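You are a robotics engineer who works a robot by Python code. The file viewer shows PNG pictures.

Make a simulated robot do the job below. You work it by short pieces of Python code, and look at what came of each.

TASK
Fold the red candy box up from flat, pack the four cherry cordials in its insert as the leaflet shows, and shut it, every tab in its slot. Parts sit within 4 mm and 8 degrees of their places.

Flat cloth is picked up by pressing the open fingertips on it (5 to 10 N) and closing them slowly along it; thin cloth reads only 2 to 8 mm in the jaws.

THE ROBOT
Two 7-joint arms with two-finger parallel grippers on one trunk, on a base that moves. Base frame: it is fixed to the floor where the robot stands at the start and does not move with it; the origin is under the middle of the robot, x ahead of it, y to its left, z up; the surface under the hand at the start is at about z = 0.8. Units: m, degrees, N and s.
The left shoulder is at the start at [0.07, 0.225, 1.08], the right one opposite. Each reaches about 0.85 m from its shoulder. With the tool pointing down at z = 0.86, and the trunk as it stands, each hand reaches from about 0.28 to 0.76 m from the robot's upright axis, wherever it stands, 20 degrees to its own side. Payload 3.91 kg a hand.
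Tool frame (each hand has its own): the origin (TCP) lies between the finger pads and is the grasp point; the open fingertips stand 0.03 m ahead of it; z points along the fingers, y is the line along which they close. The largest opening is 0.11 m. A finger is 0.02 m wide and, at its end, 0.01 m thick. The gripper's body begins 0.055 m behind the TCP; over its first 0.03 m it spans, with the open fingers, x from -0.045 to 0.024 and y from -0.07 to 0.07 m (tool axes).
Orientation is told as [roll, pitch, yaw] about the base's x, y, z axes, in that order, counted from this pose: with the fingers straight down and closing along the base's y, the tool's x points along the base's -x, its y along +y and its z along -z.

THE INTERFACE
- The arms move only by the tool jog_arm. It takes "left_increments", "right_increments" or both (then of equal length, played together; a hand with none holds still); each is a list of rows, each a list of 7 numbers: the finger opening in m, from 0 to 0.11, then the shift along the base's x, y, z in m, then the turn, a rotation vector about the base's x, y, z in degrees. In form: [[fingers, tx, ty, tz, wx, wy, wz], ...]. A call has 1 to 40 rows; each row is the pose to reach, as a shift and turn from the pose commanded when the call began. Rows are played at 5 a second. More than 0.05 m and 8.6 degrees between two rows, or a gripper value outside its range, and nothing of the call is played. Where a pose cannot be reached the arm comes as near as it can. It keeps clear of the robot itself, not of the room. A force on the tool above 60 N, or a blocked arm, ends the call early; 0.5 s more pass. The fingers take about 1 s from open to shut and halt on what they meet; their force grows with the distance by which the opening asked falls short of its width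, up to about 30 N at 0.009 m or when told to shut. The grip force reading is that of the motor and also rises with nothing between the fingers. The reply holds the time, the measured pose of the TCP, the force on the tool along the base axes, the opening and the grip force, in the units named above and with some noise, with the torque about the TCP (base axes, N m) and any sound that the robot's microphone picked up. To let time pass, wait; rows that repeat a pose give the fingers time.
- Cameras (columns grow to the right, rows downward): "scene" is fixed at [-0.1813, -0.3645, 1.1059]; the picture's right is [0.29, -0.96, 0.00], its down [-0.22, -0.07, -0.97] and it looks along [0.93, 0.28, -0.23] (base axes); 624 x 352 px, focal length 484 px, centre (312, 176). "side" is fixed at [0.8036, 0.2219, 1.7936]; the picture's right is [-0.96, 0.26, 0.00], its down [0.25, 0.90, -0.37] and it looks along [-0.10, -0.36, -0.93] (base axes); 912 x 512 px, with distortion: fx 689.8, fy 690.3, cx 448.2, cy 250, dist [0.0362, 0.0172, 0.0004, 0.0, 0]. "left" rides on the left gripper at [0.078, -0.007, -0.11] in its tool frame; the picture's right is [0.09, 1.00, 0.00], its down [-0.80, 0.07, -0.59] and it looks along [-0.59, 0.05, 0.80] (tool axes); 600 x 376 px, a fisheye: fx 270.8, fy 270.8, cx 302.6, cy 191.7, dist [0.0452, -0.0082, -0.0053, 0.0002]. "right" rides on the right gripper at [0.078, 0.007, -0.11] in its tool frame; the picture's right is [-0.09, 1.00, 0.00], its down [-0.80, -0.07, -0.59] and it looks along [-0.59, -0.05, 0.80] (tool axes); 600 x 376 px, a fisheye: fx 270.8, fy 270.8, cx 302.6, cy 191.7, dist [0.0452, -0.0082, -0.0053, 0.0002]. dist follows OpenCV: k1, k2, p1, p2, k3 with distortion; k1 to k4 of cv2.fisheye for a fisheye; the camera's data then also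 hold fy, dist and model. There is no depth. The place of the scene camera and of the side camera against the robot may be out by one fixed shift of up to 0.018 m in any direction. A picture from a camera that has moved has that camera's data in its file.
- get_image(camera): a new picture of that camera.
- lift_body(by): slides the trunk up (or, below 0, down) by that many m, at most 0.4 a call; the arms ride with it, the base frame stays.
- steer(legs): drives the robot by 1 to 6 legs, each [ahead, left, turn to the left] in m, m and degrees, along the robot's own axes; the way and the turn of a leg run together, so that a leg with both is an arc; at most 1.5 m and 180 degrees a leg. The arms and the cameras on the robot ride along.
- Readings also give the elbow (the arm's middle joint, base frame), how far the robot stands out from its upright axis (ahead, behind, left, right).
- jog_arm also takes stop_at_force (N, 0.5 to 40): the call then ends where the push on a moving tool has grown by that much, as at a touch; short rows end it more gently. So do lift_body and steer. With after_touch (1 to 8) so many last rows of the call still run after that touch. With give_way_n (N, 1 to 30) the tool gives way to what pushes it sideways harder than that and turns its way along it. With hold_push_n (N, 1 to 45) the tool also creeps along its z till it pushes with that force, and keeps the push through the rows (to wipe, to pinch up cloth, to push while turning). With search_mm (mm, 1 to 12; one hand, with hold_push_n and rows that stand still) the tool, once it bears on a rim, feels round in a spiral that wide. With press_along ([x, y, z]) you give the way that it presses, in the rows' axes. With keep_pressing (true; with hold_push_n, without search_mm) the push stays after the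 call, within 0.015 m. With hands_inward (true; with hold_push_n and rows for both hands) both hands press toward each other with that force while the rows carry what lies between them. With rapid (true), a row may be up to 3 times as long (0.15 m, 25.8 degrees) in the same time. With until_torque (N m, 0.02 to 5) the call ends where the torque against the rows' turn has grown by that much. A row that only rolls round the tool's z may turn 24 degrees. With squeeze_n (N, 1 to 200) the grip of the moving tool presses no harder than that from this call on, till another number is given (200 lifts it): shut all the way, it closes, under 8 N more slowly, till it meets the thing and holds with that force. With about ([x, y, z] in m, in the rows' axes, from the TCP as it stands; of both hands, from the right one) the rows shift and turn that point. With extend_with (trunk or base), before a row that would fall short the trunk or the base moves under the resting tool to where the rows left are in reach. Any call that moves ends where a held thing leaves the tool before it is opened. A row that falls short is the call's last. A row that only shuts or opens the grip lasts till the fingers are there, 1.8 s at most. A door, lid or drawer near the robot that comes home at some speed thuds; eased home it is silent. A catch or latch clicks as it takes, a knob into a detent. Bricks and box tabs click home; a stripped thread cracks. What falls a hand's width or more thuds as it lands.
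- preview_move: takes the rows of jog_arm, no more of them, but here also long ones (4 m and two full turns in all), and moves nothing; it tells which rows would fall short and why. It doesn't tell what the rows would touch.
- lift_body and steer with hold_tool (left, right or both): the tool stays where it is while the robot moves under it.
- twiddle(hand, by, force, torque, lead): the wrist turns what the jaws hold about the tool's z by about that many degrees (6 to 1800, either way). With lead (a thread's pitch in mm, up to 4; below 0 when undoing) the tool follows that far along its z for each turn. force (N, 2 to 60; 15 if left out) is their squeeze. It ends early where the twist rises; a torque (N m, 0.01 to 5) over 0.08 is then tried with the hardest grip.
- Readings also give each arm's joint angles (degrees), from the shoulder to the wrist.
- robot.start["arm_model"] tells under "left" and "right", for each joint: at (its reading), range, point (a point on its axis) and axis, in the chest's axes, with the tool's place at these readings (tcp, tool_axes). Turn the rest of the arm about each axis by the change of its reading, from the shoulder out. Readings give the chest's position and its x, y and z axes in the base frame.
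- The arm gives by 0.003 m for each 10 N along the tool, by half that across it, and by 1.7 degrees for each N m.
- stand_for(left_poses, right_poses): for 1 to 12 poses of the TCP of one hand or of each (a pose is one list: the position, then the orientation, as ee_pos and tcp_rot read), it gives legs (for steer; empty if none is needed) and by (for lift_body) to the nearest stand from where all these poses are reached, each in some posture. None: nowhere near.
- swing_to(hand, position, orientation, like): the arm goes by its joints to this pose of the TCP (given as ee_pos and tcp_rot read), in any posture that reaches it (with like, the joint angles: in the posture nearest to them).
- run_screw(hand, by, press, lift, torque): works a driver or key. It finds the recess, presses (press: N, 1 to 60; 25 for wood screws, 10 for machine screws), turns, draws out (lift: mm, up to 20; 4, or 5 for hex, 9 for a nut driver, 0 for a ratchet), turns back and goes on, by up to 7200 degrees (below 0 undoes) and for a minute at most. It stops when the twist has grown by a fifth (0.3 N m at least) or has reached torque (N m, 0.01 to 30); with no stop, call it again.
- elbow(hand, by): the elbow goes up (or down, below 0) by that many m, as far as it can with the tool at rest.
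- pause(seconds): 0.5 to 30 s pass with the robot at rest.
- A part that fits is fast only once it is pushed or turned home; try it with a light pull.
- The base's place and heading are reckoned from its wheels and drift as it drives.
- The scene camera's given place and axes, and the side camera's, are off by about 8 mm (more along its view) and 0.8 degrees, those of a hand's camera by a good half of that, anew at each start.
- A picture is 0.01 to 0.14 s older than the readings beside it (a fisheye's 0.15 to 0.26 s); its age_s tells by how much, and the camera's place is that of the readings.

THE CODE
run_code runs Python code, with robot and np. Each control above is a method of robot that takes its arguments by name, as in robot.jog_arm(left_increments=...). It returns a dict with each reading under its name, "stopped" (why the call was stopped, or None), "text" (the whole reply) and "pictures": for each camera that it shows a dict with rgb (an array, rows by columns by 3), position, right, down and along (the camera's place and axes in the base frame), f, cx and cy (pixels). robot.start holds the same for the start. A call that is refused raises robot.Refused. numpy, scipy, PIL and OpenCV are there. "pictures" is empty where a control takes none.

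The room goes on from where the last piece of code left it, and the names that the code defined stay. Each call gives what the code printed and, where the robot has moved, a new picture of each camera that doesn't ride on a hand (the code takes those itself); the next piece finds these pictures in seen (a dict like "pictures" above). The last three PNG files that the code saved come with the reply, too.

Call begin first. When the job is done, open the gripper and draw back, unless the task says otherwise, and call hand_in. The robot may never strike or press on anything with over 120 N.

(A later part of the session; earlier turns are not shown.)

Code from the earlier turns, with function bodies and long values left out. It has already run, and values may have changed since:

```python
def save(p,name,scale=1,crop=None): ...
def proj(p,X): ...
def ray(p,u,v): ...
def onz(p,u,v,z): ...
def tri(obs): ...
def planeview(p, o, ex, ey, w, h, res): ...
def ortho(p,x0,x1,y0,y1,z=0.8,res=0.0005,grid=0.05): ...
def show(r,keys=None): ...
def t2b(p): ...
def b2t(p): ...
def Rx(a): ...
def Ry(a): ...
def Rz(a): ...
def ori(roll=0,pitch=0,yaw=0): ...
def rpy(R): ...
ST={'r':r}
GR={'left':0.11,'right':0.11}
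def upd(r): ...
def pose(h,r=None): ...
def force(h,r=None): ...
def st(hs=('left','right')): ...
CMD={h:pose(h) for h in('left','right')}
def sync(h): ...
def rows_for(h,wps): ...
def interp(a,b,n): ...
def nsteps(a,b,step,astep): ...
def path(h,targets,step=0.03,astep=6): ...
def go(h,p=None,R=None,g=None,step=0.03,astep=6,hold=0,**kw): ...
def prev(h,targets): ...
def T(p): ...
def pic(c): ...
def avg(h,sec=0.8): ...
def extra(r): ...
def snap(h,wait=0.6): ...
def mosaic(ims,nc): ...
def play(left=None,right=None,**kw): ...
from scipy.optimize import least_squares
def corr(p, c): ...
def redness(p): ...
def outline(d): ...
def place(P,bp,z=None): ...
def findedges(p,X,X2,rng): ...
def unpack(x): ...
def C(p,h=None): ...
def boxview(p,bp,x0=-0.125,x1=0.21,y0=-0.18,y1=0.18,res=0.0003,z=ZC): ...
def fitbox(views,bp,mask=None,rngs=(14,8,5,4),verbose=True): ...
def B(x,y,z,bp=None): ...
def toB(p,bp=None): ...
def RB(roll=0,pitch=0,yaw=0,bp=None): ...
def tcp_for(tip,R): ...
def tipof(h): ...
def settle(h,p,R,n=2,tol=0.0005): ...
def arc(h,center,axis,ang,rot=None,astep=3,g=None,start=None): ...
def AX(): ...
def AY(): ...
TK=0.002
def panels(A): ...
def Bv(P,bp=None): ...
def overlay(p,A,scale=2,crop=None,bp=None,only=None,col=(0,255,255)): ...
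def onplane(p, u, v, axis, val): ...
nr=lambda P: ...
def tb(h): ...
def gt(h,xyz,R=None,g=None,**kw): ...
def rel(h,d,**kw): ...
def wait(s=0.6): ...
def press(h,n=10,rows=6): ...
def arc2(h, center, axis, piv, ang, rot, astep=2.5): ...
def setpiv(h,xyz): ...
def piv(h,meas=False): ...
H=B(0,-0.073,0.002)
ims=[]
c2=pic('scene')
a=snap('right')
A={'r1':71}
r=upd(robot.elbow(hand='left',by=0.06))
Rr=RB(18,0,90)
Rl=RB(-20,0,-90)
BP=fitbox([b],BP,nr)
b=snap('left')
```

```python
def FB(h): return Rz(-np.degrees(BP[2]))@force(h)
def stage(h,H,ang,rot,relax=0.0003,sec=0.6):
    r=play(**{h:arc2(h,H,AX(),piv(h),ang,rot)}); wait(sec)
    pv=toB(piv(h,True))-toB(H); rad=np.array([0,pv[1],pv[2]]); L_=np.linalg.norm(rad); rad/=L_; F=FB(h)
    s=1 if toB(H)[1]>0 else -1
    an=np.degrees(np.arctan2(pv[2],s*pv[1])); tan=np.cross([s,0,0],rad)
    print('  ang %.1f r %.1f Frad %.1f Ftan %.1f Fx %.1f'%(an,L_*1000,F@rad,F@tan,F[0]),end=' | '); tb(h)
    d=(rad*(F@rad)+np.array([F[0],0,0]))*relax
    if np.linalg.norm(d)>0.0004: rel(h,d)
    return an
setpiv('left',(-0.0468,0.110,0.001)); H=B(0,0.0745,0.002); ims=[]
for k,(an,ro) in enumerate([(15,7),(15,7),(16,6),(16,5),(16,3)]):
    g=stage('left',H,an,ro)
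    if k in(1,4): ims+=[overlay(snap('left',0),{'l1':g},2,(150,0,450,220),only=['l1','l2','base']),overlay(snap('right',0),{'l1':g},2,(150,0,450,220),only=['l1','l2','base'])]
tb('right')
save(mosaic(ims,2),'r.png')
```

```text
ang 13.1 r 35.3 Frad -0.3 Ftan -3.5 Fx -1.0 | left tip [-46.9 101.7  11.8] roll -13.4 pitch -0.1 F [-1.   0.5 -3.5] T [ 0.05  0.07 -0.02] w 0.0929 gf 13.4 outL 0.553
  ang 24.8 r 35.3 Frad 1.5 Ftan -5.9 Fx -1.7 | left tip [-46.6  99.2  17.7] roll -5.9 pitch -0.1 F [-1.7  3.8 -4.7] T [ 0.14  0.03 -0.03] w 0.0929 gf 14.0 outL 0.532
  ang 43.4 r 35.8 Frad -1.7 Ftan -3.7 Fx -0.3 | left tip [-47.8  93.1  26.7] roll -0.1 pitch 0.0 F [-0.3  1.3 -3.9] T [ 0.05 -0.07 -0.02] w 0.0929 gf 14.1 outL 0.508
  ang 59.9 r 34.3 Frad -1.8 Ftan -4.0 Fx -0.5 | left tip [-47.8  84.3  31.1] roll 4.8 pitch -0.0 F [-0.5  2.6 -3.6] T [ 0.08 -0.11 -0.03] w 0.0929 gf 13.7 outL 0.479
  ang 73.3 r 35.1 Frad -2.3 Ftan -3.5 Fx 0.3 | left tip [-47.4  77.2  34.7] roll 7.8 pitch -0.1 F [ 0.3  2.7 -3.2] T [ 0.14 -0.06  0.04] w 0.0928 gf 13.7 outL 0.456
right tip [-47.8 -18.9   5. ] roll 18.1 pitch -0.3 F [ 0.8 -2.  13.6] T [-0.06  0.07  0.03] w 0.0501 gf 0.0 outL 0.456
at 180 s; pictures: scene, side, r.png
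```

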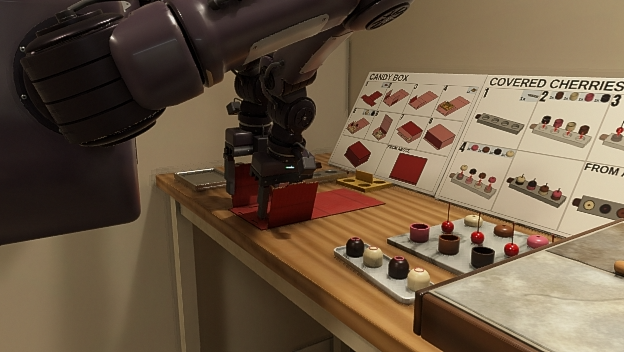

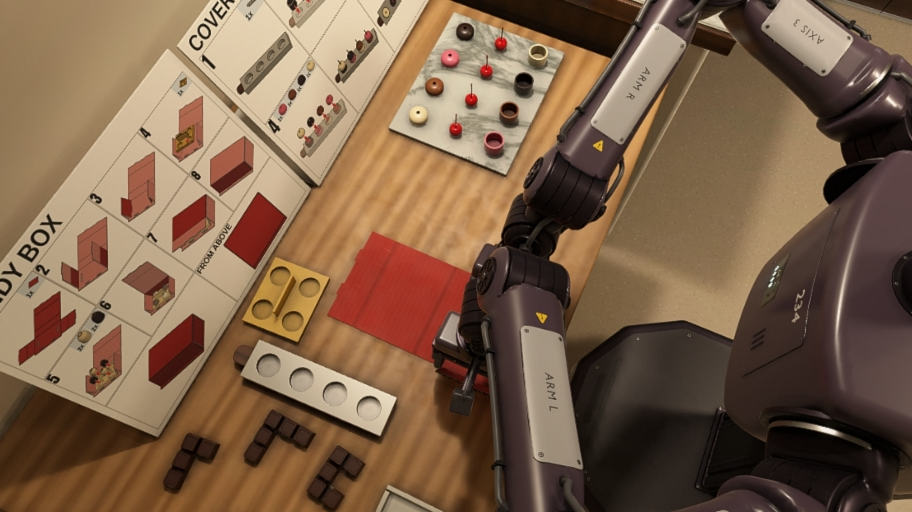

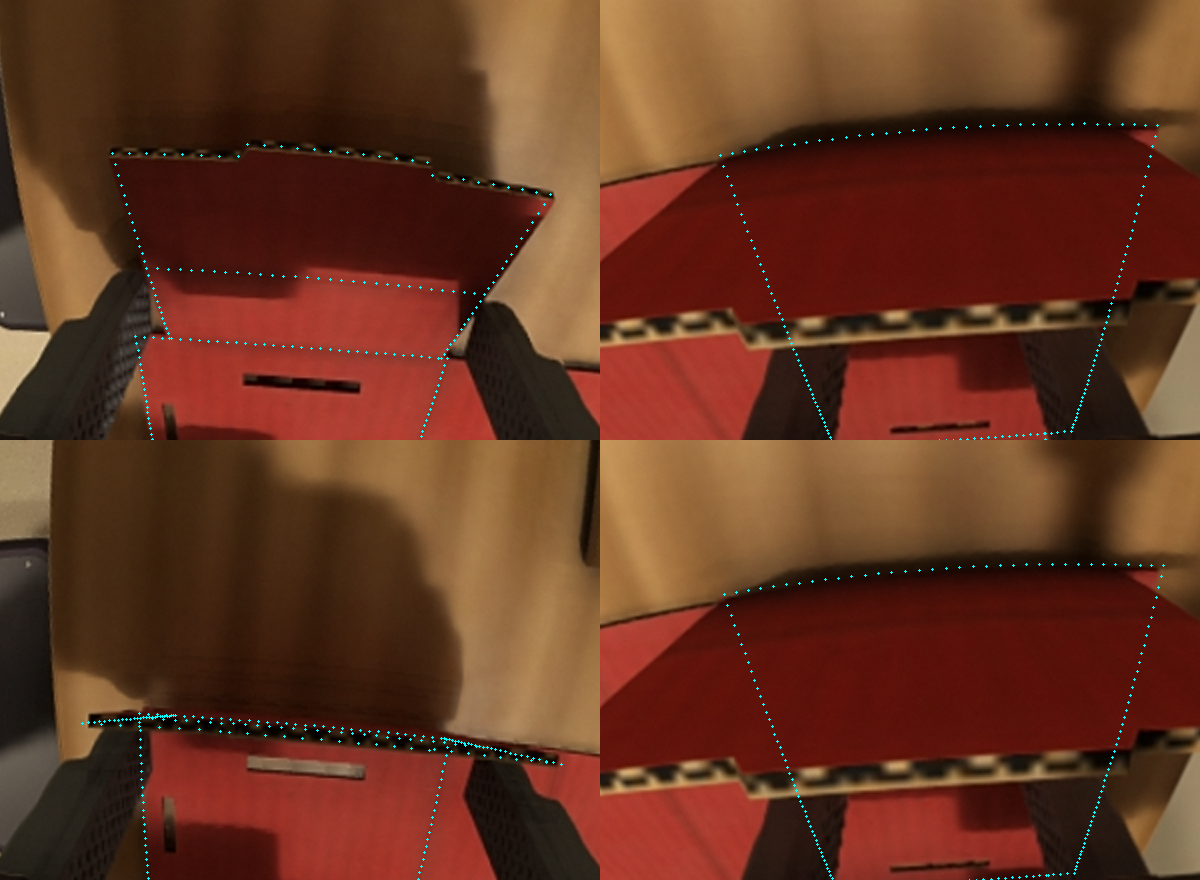

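```python
g=stage('left',H,15,0); g=stage('left',H,14,-2)
b=snap('left',0); ims=[overlay(b,{'l1':g},2,(150,0,450,220),only=['l1','l2','base'])]
g=stage('left',H,-22,-10)
go('left',g=0.11,hold=5); b=snap('left',1.0)
ims.append(overlay(b,{'l1':69},2,(150,0,450,220),only=['l1','l2','base']))
save(mosaic(ims,2),'r.png'); tb('right'); st()
c2=pic('scene'); save(c2,'c.png',5,(190,130,420,260))
```

```text
ang 88.7 r 35.0 Frad 0.8 Ftan -4.4 Fx -1.9 | left tip [-46.9  67.9  36. ] roll 8.0 pitch -0.0 F [-1.9  4.5  0.7] T [ 0.2   0.08 -0.03] w 0.0929 gf 13.2 outL 0.447
STOPPED: stopped in row 6 (left hand): the held thing left the tool; the commanded pose is now the measured one
  ang 106.9 r 34.3 Frad -0.6 Ftan -0.2 Fx 0.4 | left tip [-47.3  57.1  34.2] roll 5.9 pitch -0.1 F [ 0.4  0.3 -0.5] T [-0.01 -0.01  0.01] w 0.0803 gf 0.1 outL 0.449
  ang 84.4 r 35.3 Frad -0.1 Ftan -0.1 Fx -0.5 | left tip [-48.4  70.5  37.7] roll -3.7 pitch -0.1 F [-0.5  0.1 -0.1] T [-0.01  0.04 -0.02] w 0.0803 gf 0.0 outL 0.501
right tip [-47.7 -18.9   5. ] roll 18.2 pitch -0.3 F [-0.7 -0.4 13.9] T [-0.05  0.02 -0.04] w 0.0501 gf 0.1 outL 0.501
left p [0.5362 0.4864 0.8672] rpy [  0.1  -3.7 -90.9] F [-0.3 -0.3 -1.1] T [ 0.03 -0.02 -0.03] w 0.11 gf 0.0 elb [0.37 0.73 1.21] q [127, 44, -124, 118, -68, 20, 69]
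right p [0.5339 0.3851 0.834 ] rpy [ -0.2 -18.2  89.1] F [-0.7 -0.4 13.9] T [-0.05  0.03 -0.04] w 0.0501 gf 0.1 elb [0.46 0.04 1.19] q [112, 11, -114, 103, -48, 16, 96]
at 190 s; pictures: scene, side, r.png, c.png
```

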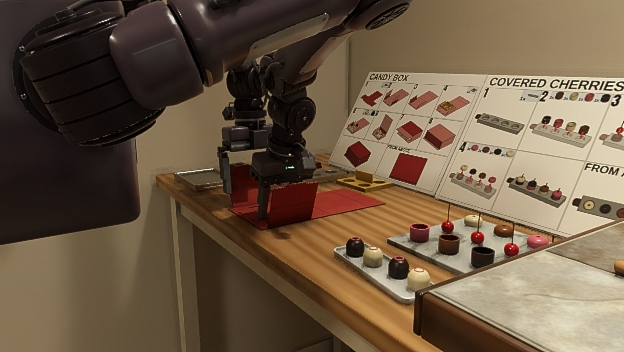

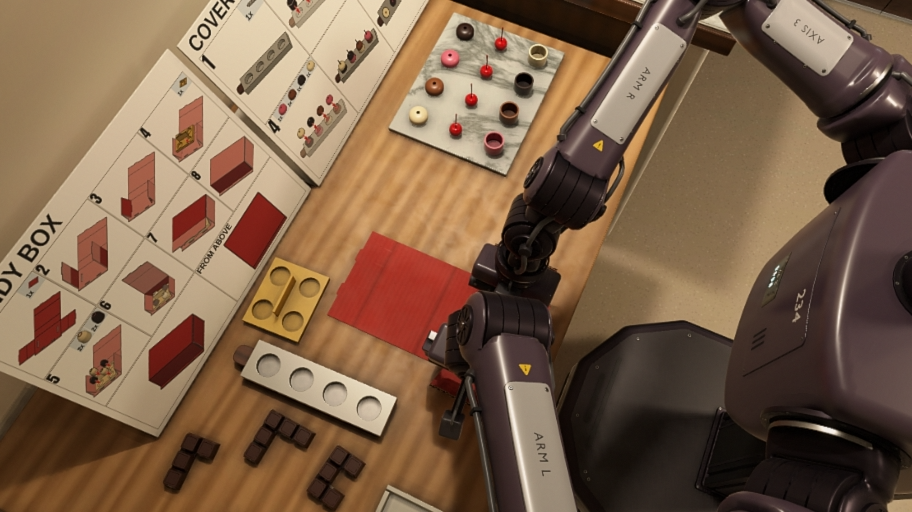

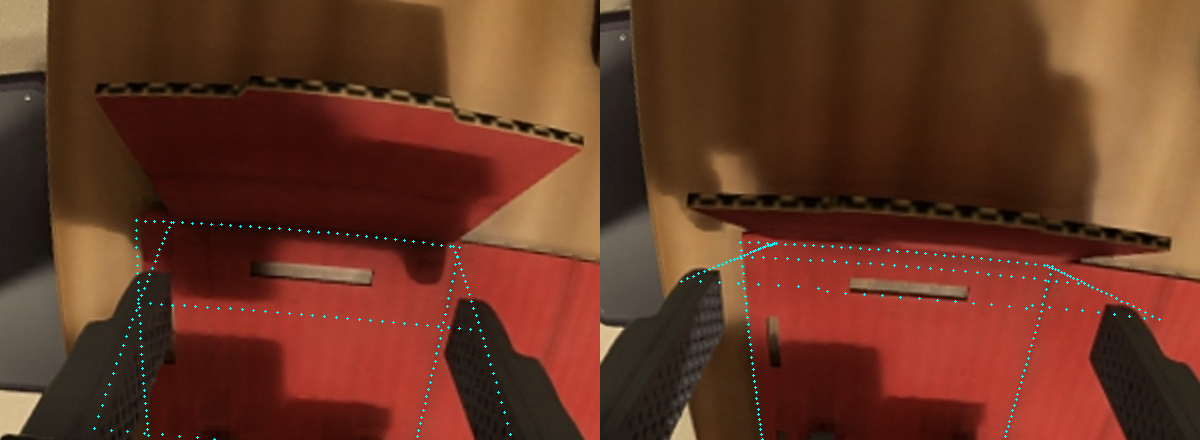

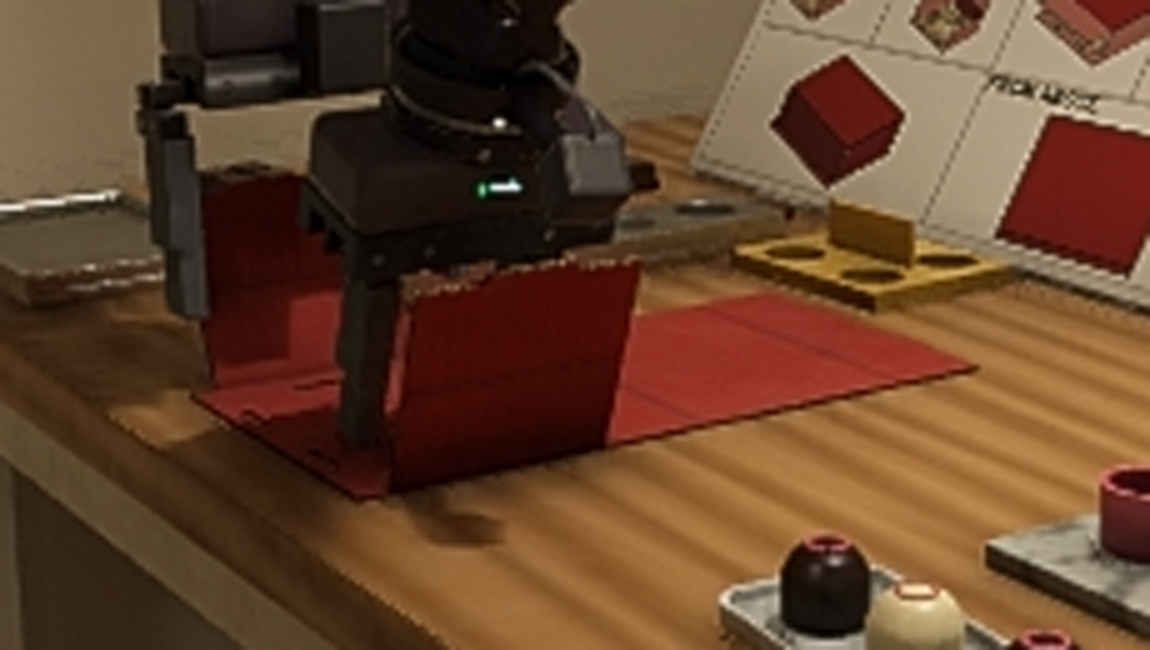

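```python
print(onplane(b,195,104,0,-0.0936),onplane(b,435.5,125,0,0.0))
def chain(s,f1,psi,d,off=0.001):
    # point on the mid-plane of the inner panel, d from crease 2 (box frame)
    a1=np.radians(f1); a2=np.radians(psi)
    h1=np.array([-0.0468,s*(0.0745+0.042*np.cos(a1)),TK+0.042*np.sin(a1)])
    return h1+d*np.array([0,s*np.cos(a2),np.sin(a2)])+off*np.array([0,s*np.sin(a2),-np.cos(a2)])
def gpose(s,f1,psi,tilt,d=0.032,up=0.009):
    # tilt>0: hand body leans toward the box's middle
    R=RB(s*tilt,0,-90*s); P=B(*chain(s,f1,psi,d))
    return P+R[:,2]*(up-0.03),R
from scipy.optimize import minimize_scalar
def err(an):
    q=C(b); P=panels({'l1':an})['l2']; uv=proj(q,Bv(P[[6,1]])); return np.sum((uv-[[195,104],[435.5,125]])**2)
o=minimize_scalar(err,bounds=(30,100),method='bounded'); print(o.x,o.fun); F1=o.x
p,R=gpose(1,F1,F1,-20); sync('left')
play(left=path('left',[(tcp_for(B(-0.0468,0.09,0.05),RB(-10,0,-90)),RB(-10,0,-90)),(p,R)],step=0.01,astep=3)); settle('left',p,R); tb('left')
b=snap('left',0); save(overlay(b,{'l1':F1},2,(0,0,600,260)),'r.png')
```

```text
[-93.6        115.68606406  71.60060217] [  0.         117.88288343  76.00558935]
59.60334931763294 14.122917277502708
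left tip [-46.2 110.9  56.8] roll -19.6 pitch 0.2 F [0.7 0.2 0.4] T [ 0.01 -0.02  0.  ] w 0.11 gf 0.1 outL 0.566
at 195 s; pictures: scene, side, r.png
```

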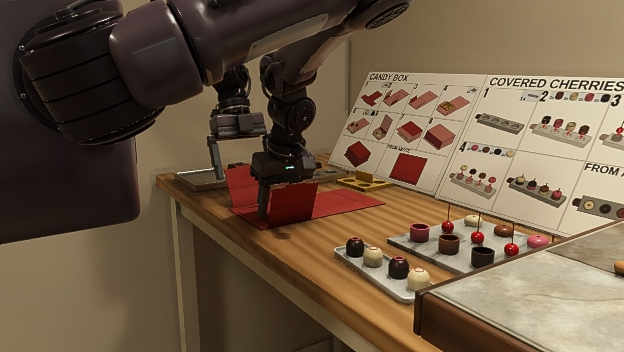

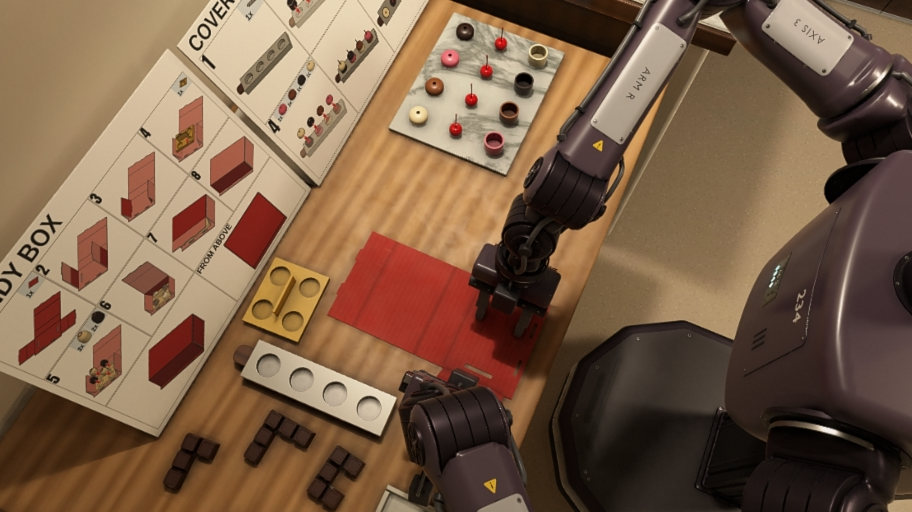

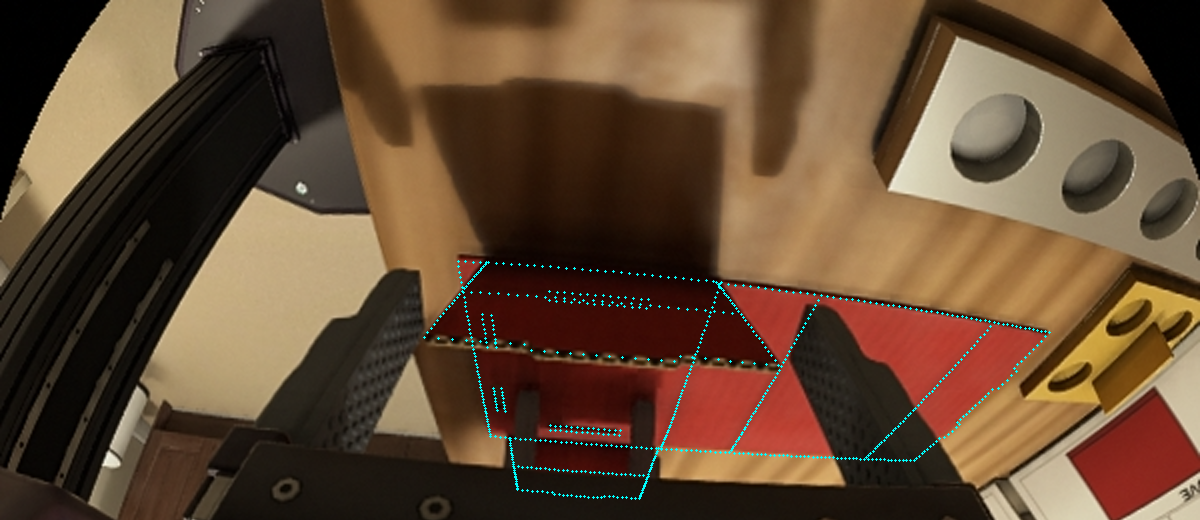

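```python
KF={}
def kmove(h,s,k1,astep=3,sec=0.6,pics=True,d=0.032,up=0.009):
    k0=np.array(KF[h],float); k1=np.array(k1,float); n=max(1,int(np.ceil(np.abs(k1-k0).max()/astep)))
    w=[]
    for i in range(1,n+1):
        p,R=gpose(s,*(k0+(k1-k0)*i/n),d=d,up=up); w.append((p+OFF[h],R,GR[h]))
    r=play(**{h:w}); KF[h]=k1; wait(sec); print(k1,end=' '); tb(h)
    nm='l' if s>0 else 'r'
    return r,overlay(snap(h,0),{nm+'1':k1[0],nm+'2':k1[1]-k1[0]},2,(150,30,450,230),only=[nm+'1',nm+'2','base',nm+'slot'])
OFF={'left':np.zeros(3),'right':np.zeros(3)}
go('left',g=0.08,hold=5,squeeze_n=18); wait(); tb('left')
KF['left']=(F1,F1,-20); ims=[]
for k in [(48,75,-5),(38,90,10),(33,101,21)]:
    r,im=kmove('left',1,k); ims.append(im)
    if r.get('stopped') or r['short']: break
tb('right')
save(mosaic(ims,2),'r.png'); c2=pic('scene'); save(c2,'c.png',5,(190,130,420,260))
```

```text
left tip [-46.6 111.3  57.3] roll -19.6 pitch 0.5 F [-2.4 -0.2 -0.7] T [ 0.03 -0.07 -0.1 ] w 0.0926 gf 15.7 outL 0.566
[48. 75. -5.] left tip [-45.8 110.5  57.4] roll -5.3 pitch 0.2 F [-3.2 -1.8  4.2] T [-0.19  0.21  0.01] w 0.0926 gf 15.8 outL 0.532
[38. 90. 10.] left tip [-45.4 111.3  53.5] roll 10.3 pitch 0.2 F [-2.5  1.8  6.4] T [-0.07  0.15 -0.02] w 0.0926 gf 16.4 outL 0.468
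[ 33. 101.  21.] left tip [-45.7 109.   50.7] roll 21.5 pitch 0.0 F [-2.3  3.2  6.1] T [ 0.11 -0.06 -0.11] w 0.0926 gf 16.3 outL 0.399
right tip [-47.7 -18.7   5. ] roll 18.4 pitch -0.1 F [ 1.2 -0.3 15.7] T [ 0.01  0.09 -0.1 ] w 0.0501 gf 0.1 outL 0.399
at 203 s; pictures: scene, side, r.png, c.png
```

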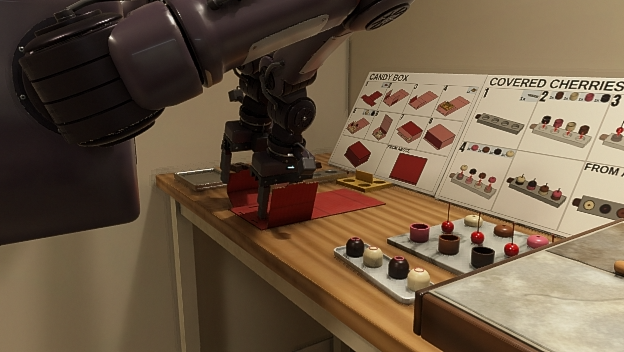

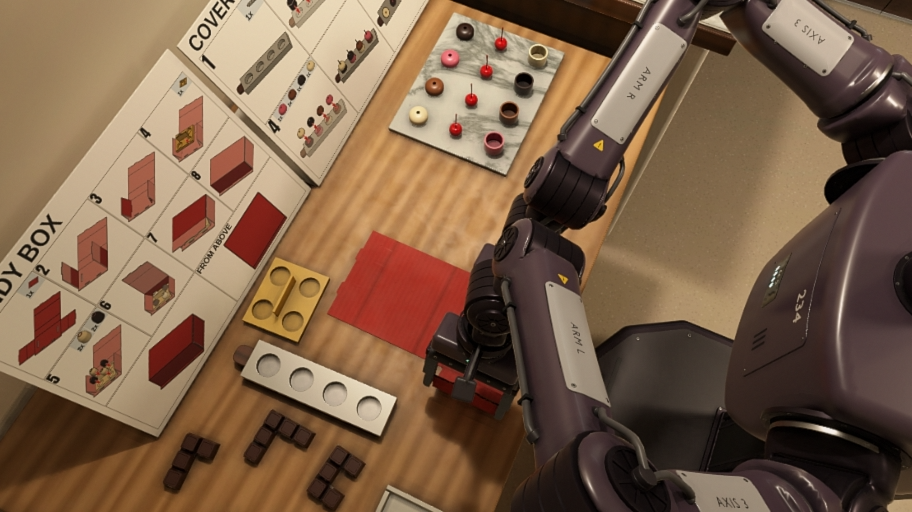

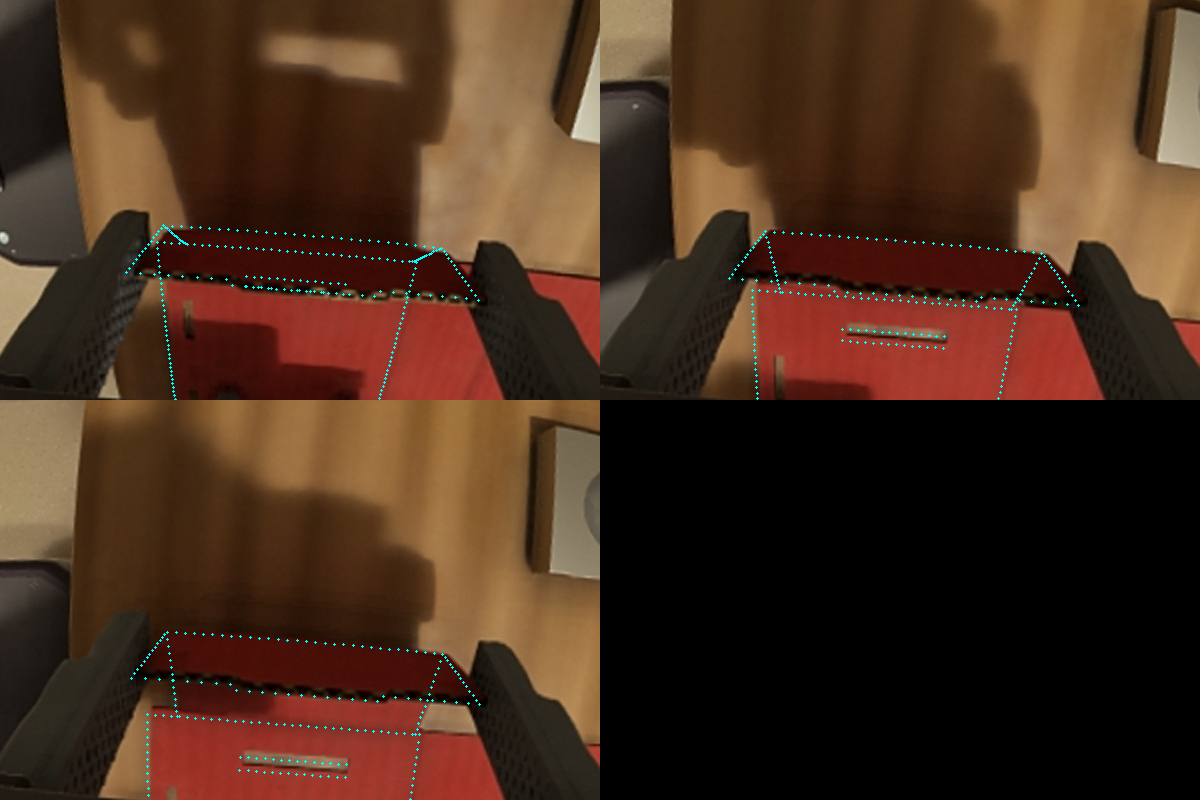

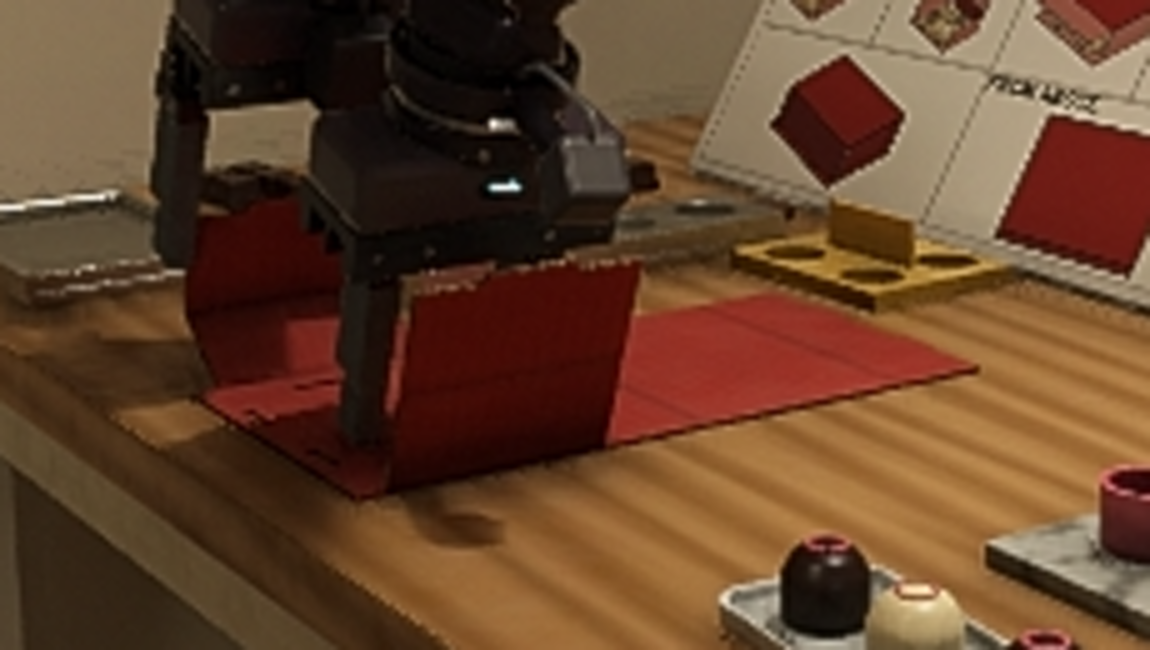

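```python
go('left',g=0.08,hold=3,squeeze_n=11); wait(); tb('left'); ims=[]
OFF['left']=np.array([-0.0006,0.001,0.0])
for k in [(35,120,18),(39,140,14),(44,160,11),(50,180,8)]:
    r,im=kmove('left',1,k); ims.append(im)
    if r.get('stopped') or r['short']: break
tb('right')
save(mosaic(ims,2),'r.png'); c2=pic('scene'); save(c2,'c.png',5,(190,130,420,260))
```

```text
left tip [-45.9 109.8  50.3] roll 21.8 pitch 0.0 F [-3.   2.9  5.4] T [ 0.1   0.28 -0.04] w 0.0927 gf 12.6 outL 0.397
[ 35. 120.  18.] left tip [-46.5  98.8  49.3] roll 18.8 pitch 0.1 F [-1.5  4.1  6.6] T [0.22 0.05 0.  ] w 0.0932 gf 11.2 outL 0.406
[ 39. 140.  14.] left tip [-47.  88.  43.] roll 14.9 pitch 0.2 F [-1.8  3.8  6.1] T [0.25 0.02 0.19] w 0.093 gf 11.6 outL 0.418
[ 44. 160.  11.] left tip [-46.2  79.4  37.6] roll 11.7 pitch -0.1 F [-1.4  2.4  4.3] T [ 0.17 -0.05  0.17] w 0.0932 gf 11.0 outL 0.426
[ 50. 180.   8.] left tip [-46.6  72.3  27.6] roll 8.7 pitch -0.1 F [-1.   2.1  4.3] T [ 0.15 -0.05  0.  ] w 0.0932 gf 11.3 outL 0.437
right tip [-47.7 -18.8   5. ] roll 18.4 pitch -0.1 F [ 1.9  0.2 14.2] T [ 0.    0.03 -0.17] w 0.0501 gf 0.1 outL 0.437
at 215 s; pictures: scene, side, r.png, c.png
```

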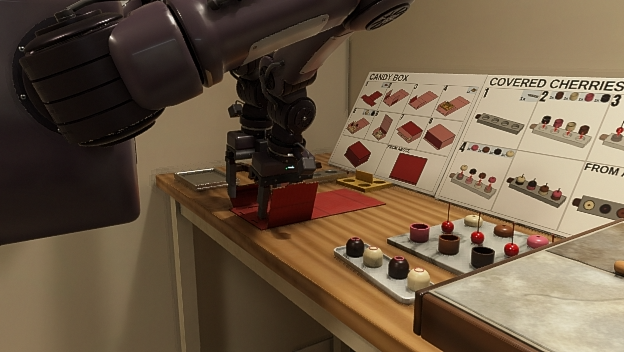

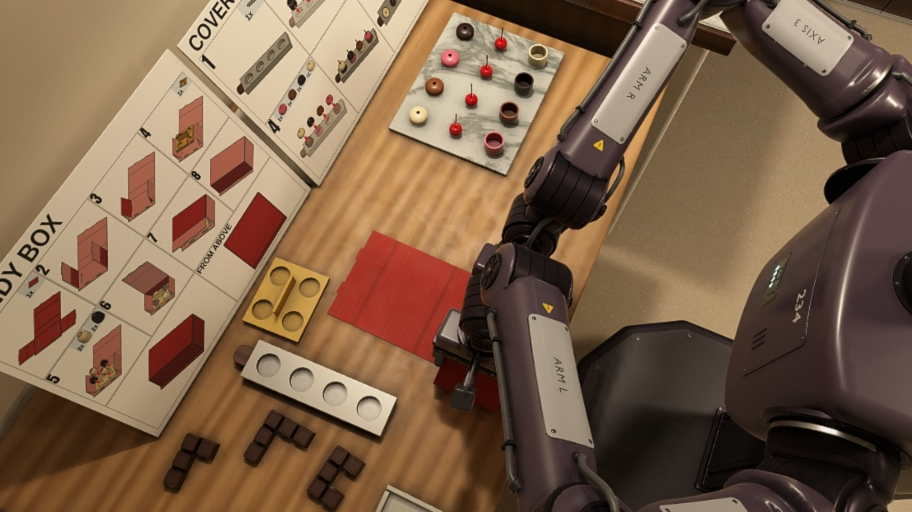

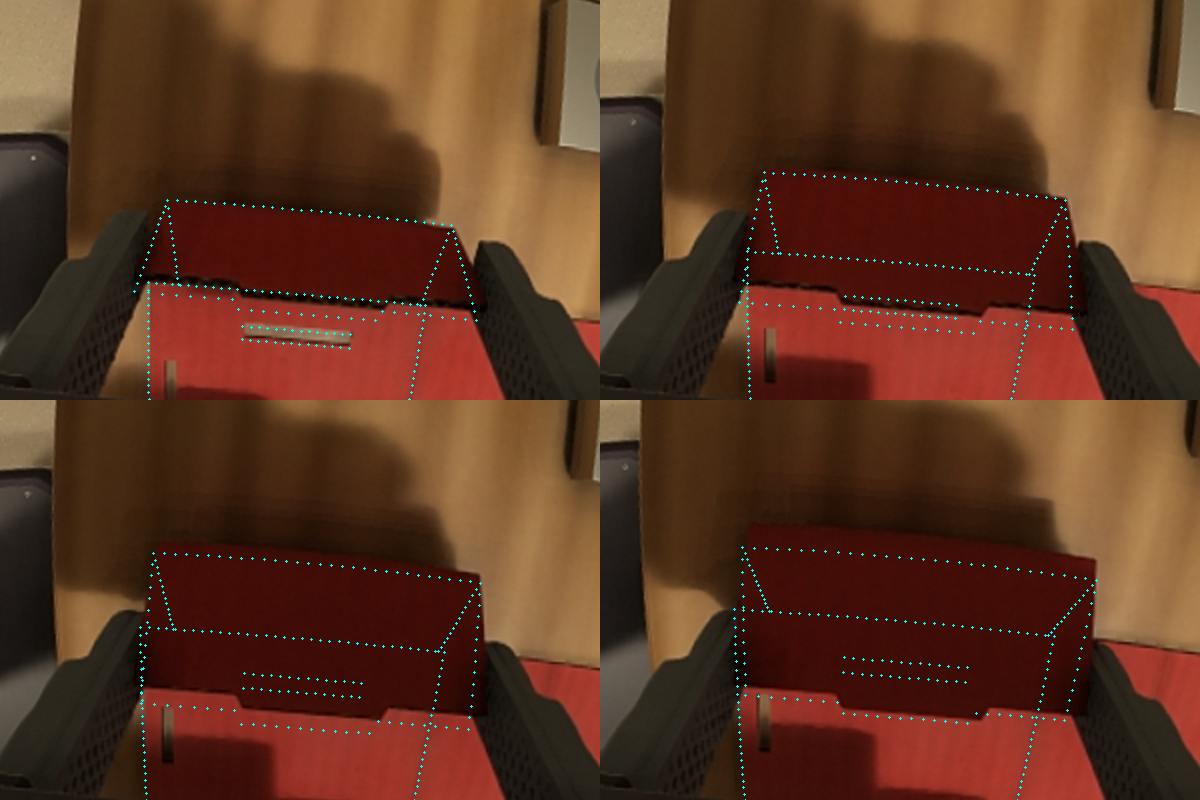

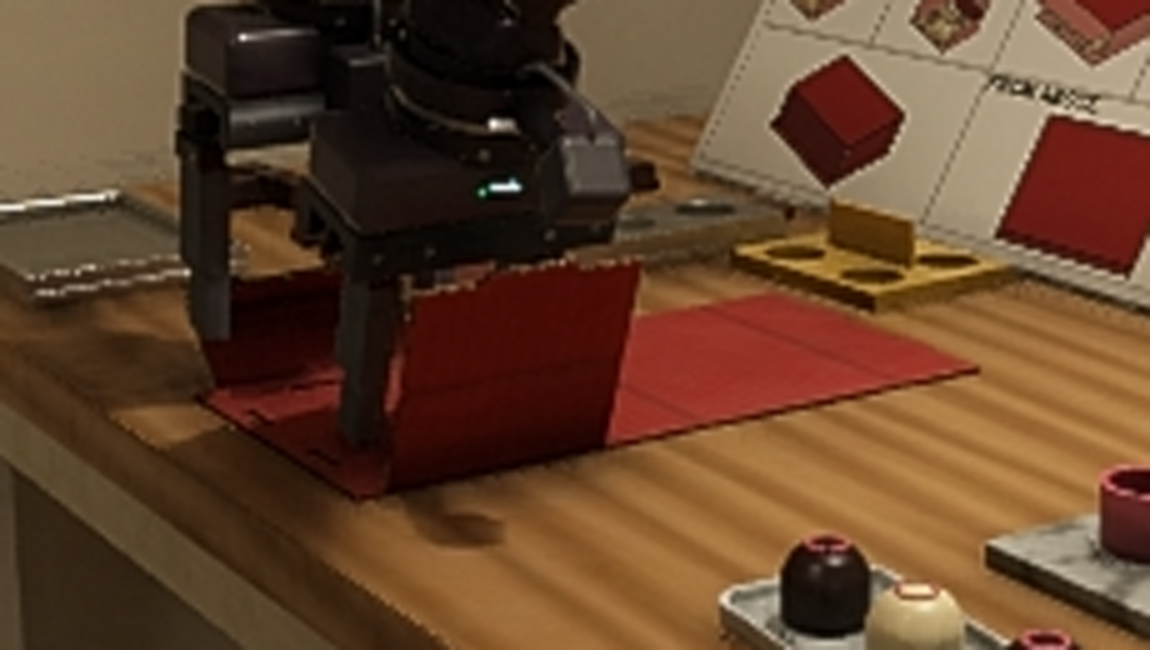

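```python
def fitside(p,s,pts,x0,free_x=True):
    # pts: list of (index in l2 polyline, u, v); returns f1,f2,dx
    nm='l' if s>0 else 'r'; q=C(p)
    def f(v):
        P=panels({nm+'1':v[0],nm+'2':v[1]})[nm+'2']+[v[2]/1000,0,0]
        return np.concatenate([proj(q,Bv(P[i]))-[u,w] for i,u,w in pts]+[[v[2]*0.2]])
    o=least_squares(f,list(x0)+[0]); print('fit',np.round(o.x,1),'res',np.round(o.fun,1)); return o.x
b=snap('left',0)
fitside(b,1,[(7,225,92),(0,397.5,110),(6,220.5,173),(1,393,187.5)],[45,130])
print(onplane(b,225,92,0,-.0915),onplane(b,397.5,110,0,.002),onplane(b,220.5,173,0,-.0915),onplane(b,393,187.5,0,.002))
ims=[]
for k in [(58,197,6),(67,212,5)]:
    r,im=kmove('left',1,k); ims.append(im)
    if r.get('stopped') or r['short']: break
save(mosaic(ims,2),'r.png'); c2=pic('scene'); save(c2,'c.png',5,(190,130,420,260))
```

```text
fit [ 40.9 117.9   1.3] res [ 0.7  1.1  1.3 -0.2 -1.3 -0.  -0.7 -0.9  0.3]
[-91.5        107.48783834  33.99789256] [  2.         105.48221083  25.83308357] [-91.5         66.85456193  45.21660477] [ 2.         65.97512187 44.53299612]
[ 58. 197.   6.] left tip [-45.6  69.   22.7] roll 6.7 pitch -0.1 F [-3.2  1.7  4. ] T [ 0.12 -0.13 -0.03] w 0.0932 gf 11.3 outL 0.443
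[ 67. 212.   5.] left tip [-46.4  65.7  17.2] roll 6.0 pitch -0.2 F [-0.8  2.3  4.7] T [ 0.1  -0.09 -0.02] w 0.0932 gf 10.9 outL 0.45
at 219 s; pictures: scene, side, r.png, c.png
```

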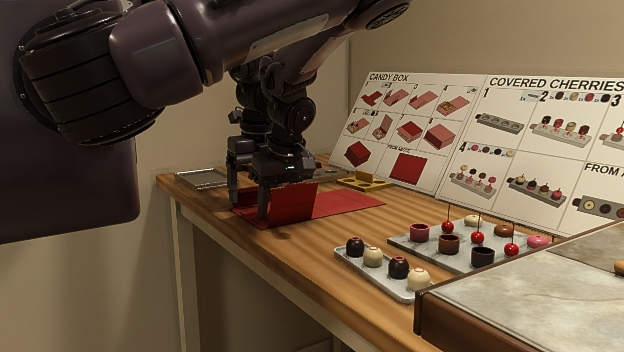

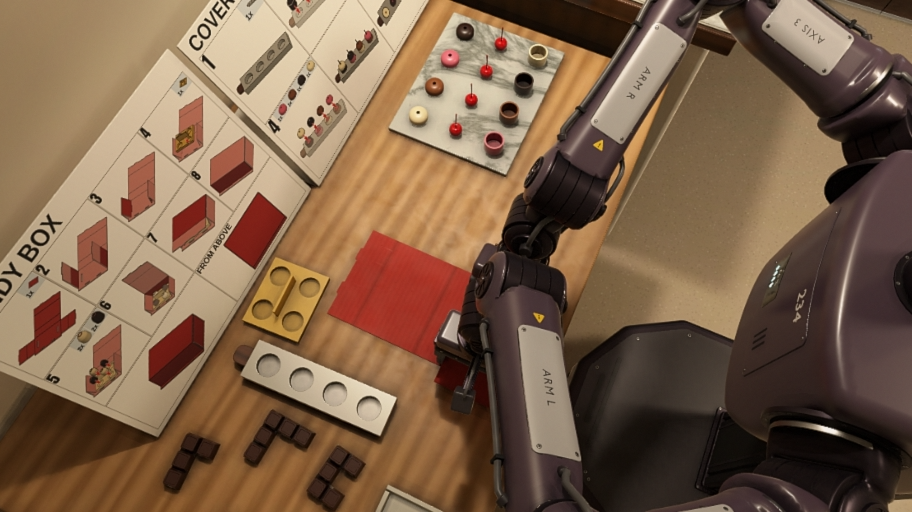

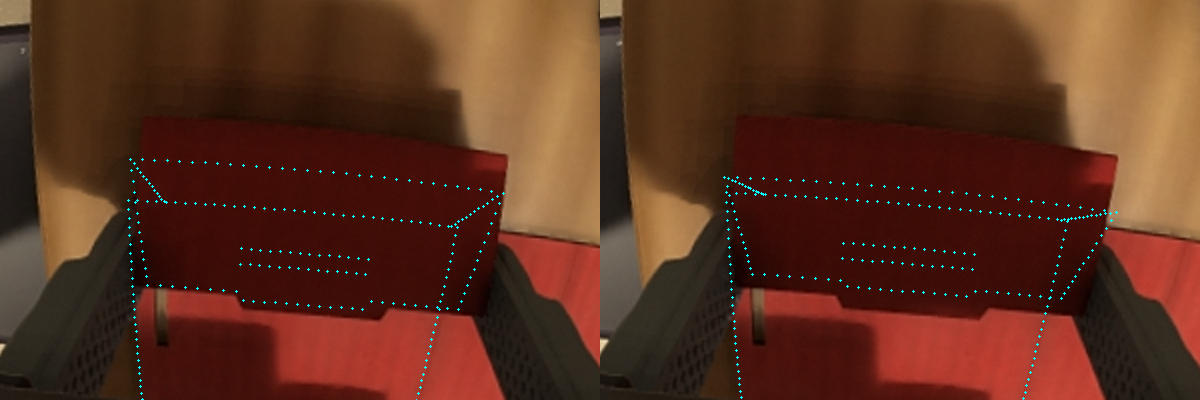

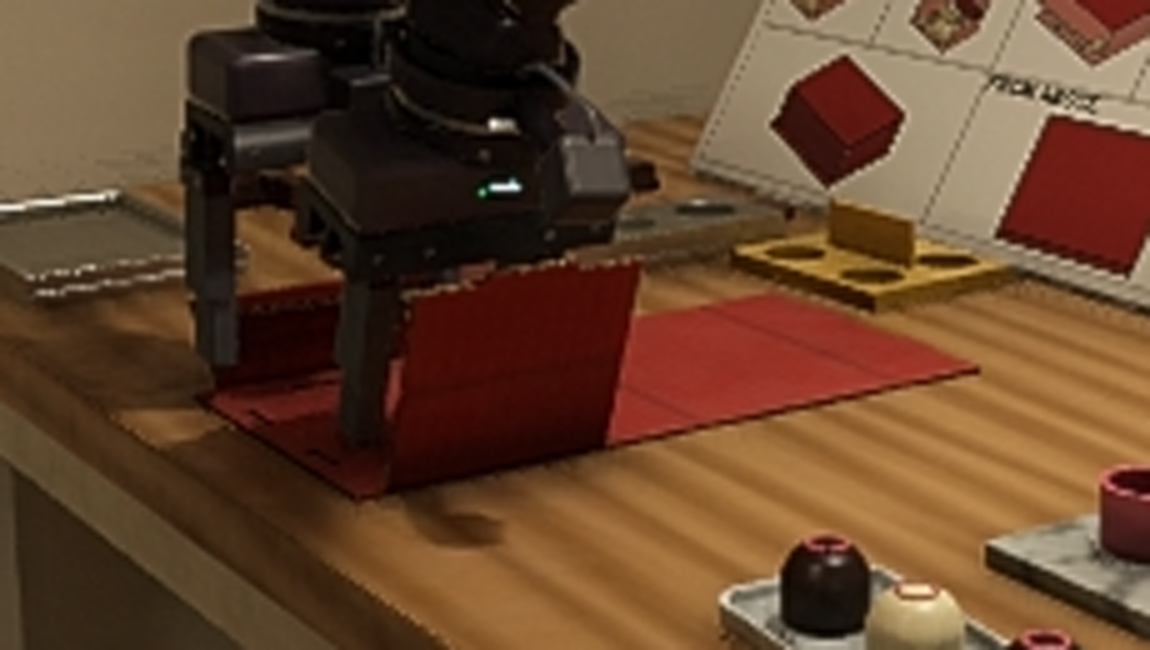

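```python
b=snap('left',0)
v=fitside(b,1,[(7,218.5,88),(0,408.5,107.5),(6,217.5,173),(1,392.5,187)],[50,130])
print(onplane(b,218.5,88,0,-.0915),onplane(b,408.5,107.5,0,.002),onplane(b,217.5,173,0,-.0915),onplane(b,392.5,187,0,.002))
def inpad(h,s,f1,f2):
    p,R=pose(h)
    for d in(0,0.0425):
        P=B(*chain(s,f1,f1+f2,d)); l=R.T@(P-p); print('d',d,'box',np.round(toB(P)*1000,1),'pad x %.1f above tip %.1f'%(l[0]*1000,(0.03-l[2])*1000))
inpad('left',1,v[0],v[1])
save(overlay(b,{'l1':v[0],'l2':v[1]},3,(150,30,450,230)),'r.png')
```

```text
fit [ 46.7 125.3   0.7] res [-0.7  0.9  0.2 -0.  -0.3 -0.4  0.9 -0.6  0.1]
[-91.5        104.37082784  36.20394806] [  2.         102.69976093  29.28429443] [-91.5         63.24664774  42.74871236] [ 2.         58.76719652 34.68830939]
d 0 box [-46.8 103.4  33.6] pad x 39.3 above tip 12.3
d 0.0425 box [-46.8  61.4  39.5] pad x -1.9 above tip 22.7
at 219 s; pictures: r.png
```

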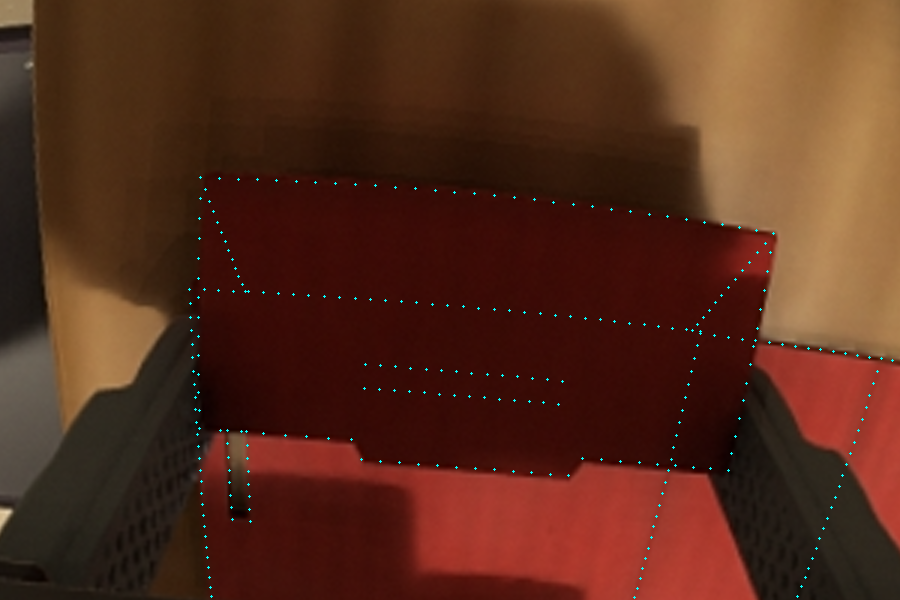

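```python
go('left',g=0.08,hold=3,squeeze_n=20); wait(); sync('left')
KF['left']=(46.7,172,6); dd,uu=0.0365,0.021
OFF['left']=np.zeros(3); OFF['left']=CMD['left'][0]-gpose(1,*KF['left'],d=dd,up=uu)[0]; print(OFF['left']); OFF['left'][2]-=0.001
ims=[]
for k in [(52,186,6),(58,198,6)]:
    r,im=kmove('left',1,k,d=dd,up=uu); ims.append(im)
    if r.get('stopped') or r['short']: break
r,im=kmove('left',1,(58,170,0),d=dd,up=uu); ims.append(im)
go('left',g=0.11,hold=5); b=snap('left',1.0); tb('left')
ims.append(overlay(b,{'l1':58,'l2':100},2,(150,30,450,230),only=['l1','l2','base','lslot']))
save(mosaic(ims,2),'r.png'); c2=pic('scene'); save(c2,'c.png',5,(190,130,420,260))
```

```text
[ 0.00018336 -0.00362733 -0.00098724]
[ 52. 186.   6.] left tip [-47.3  62.7  12.6] roll 6.0 pitch 0.1 F [-1.8  3.2  4.6] T [ 0.21 -0.16  0.08] w 0.0928 gf 17.3 outL 0.446
[ 58. 198.   6.] left tip [-46.6  61.4   5.8] roll 6.0 pitch 0.3 F [-1.4  4.2  6. ] T [ 0.19 -0.06  0.04] w 0.0929 gf 17.1 outL 0.444
[ 58. 170.   0.] left tip [-45.6  57.1  19. ] roll -0.8 pitch 0.4 F [-3.1 -2.5  0.4] T [-0.18  0.02 -0.08] w 0.0929 gf 17.3 outL 0.474
left tip [-46.3  58.1  21. ] roll -0.6 pitch 0.2 F [ 0.1 -0.  -0.2] T [-0.02  0.01  0.02] w 0.1099 gf 0.0 outL 0.474
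at 230 s; pictures: scene, side, r.png, c.png
```

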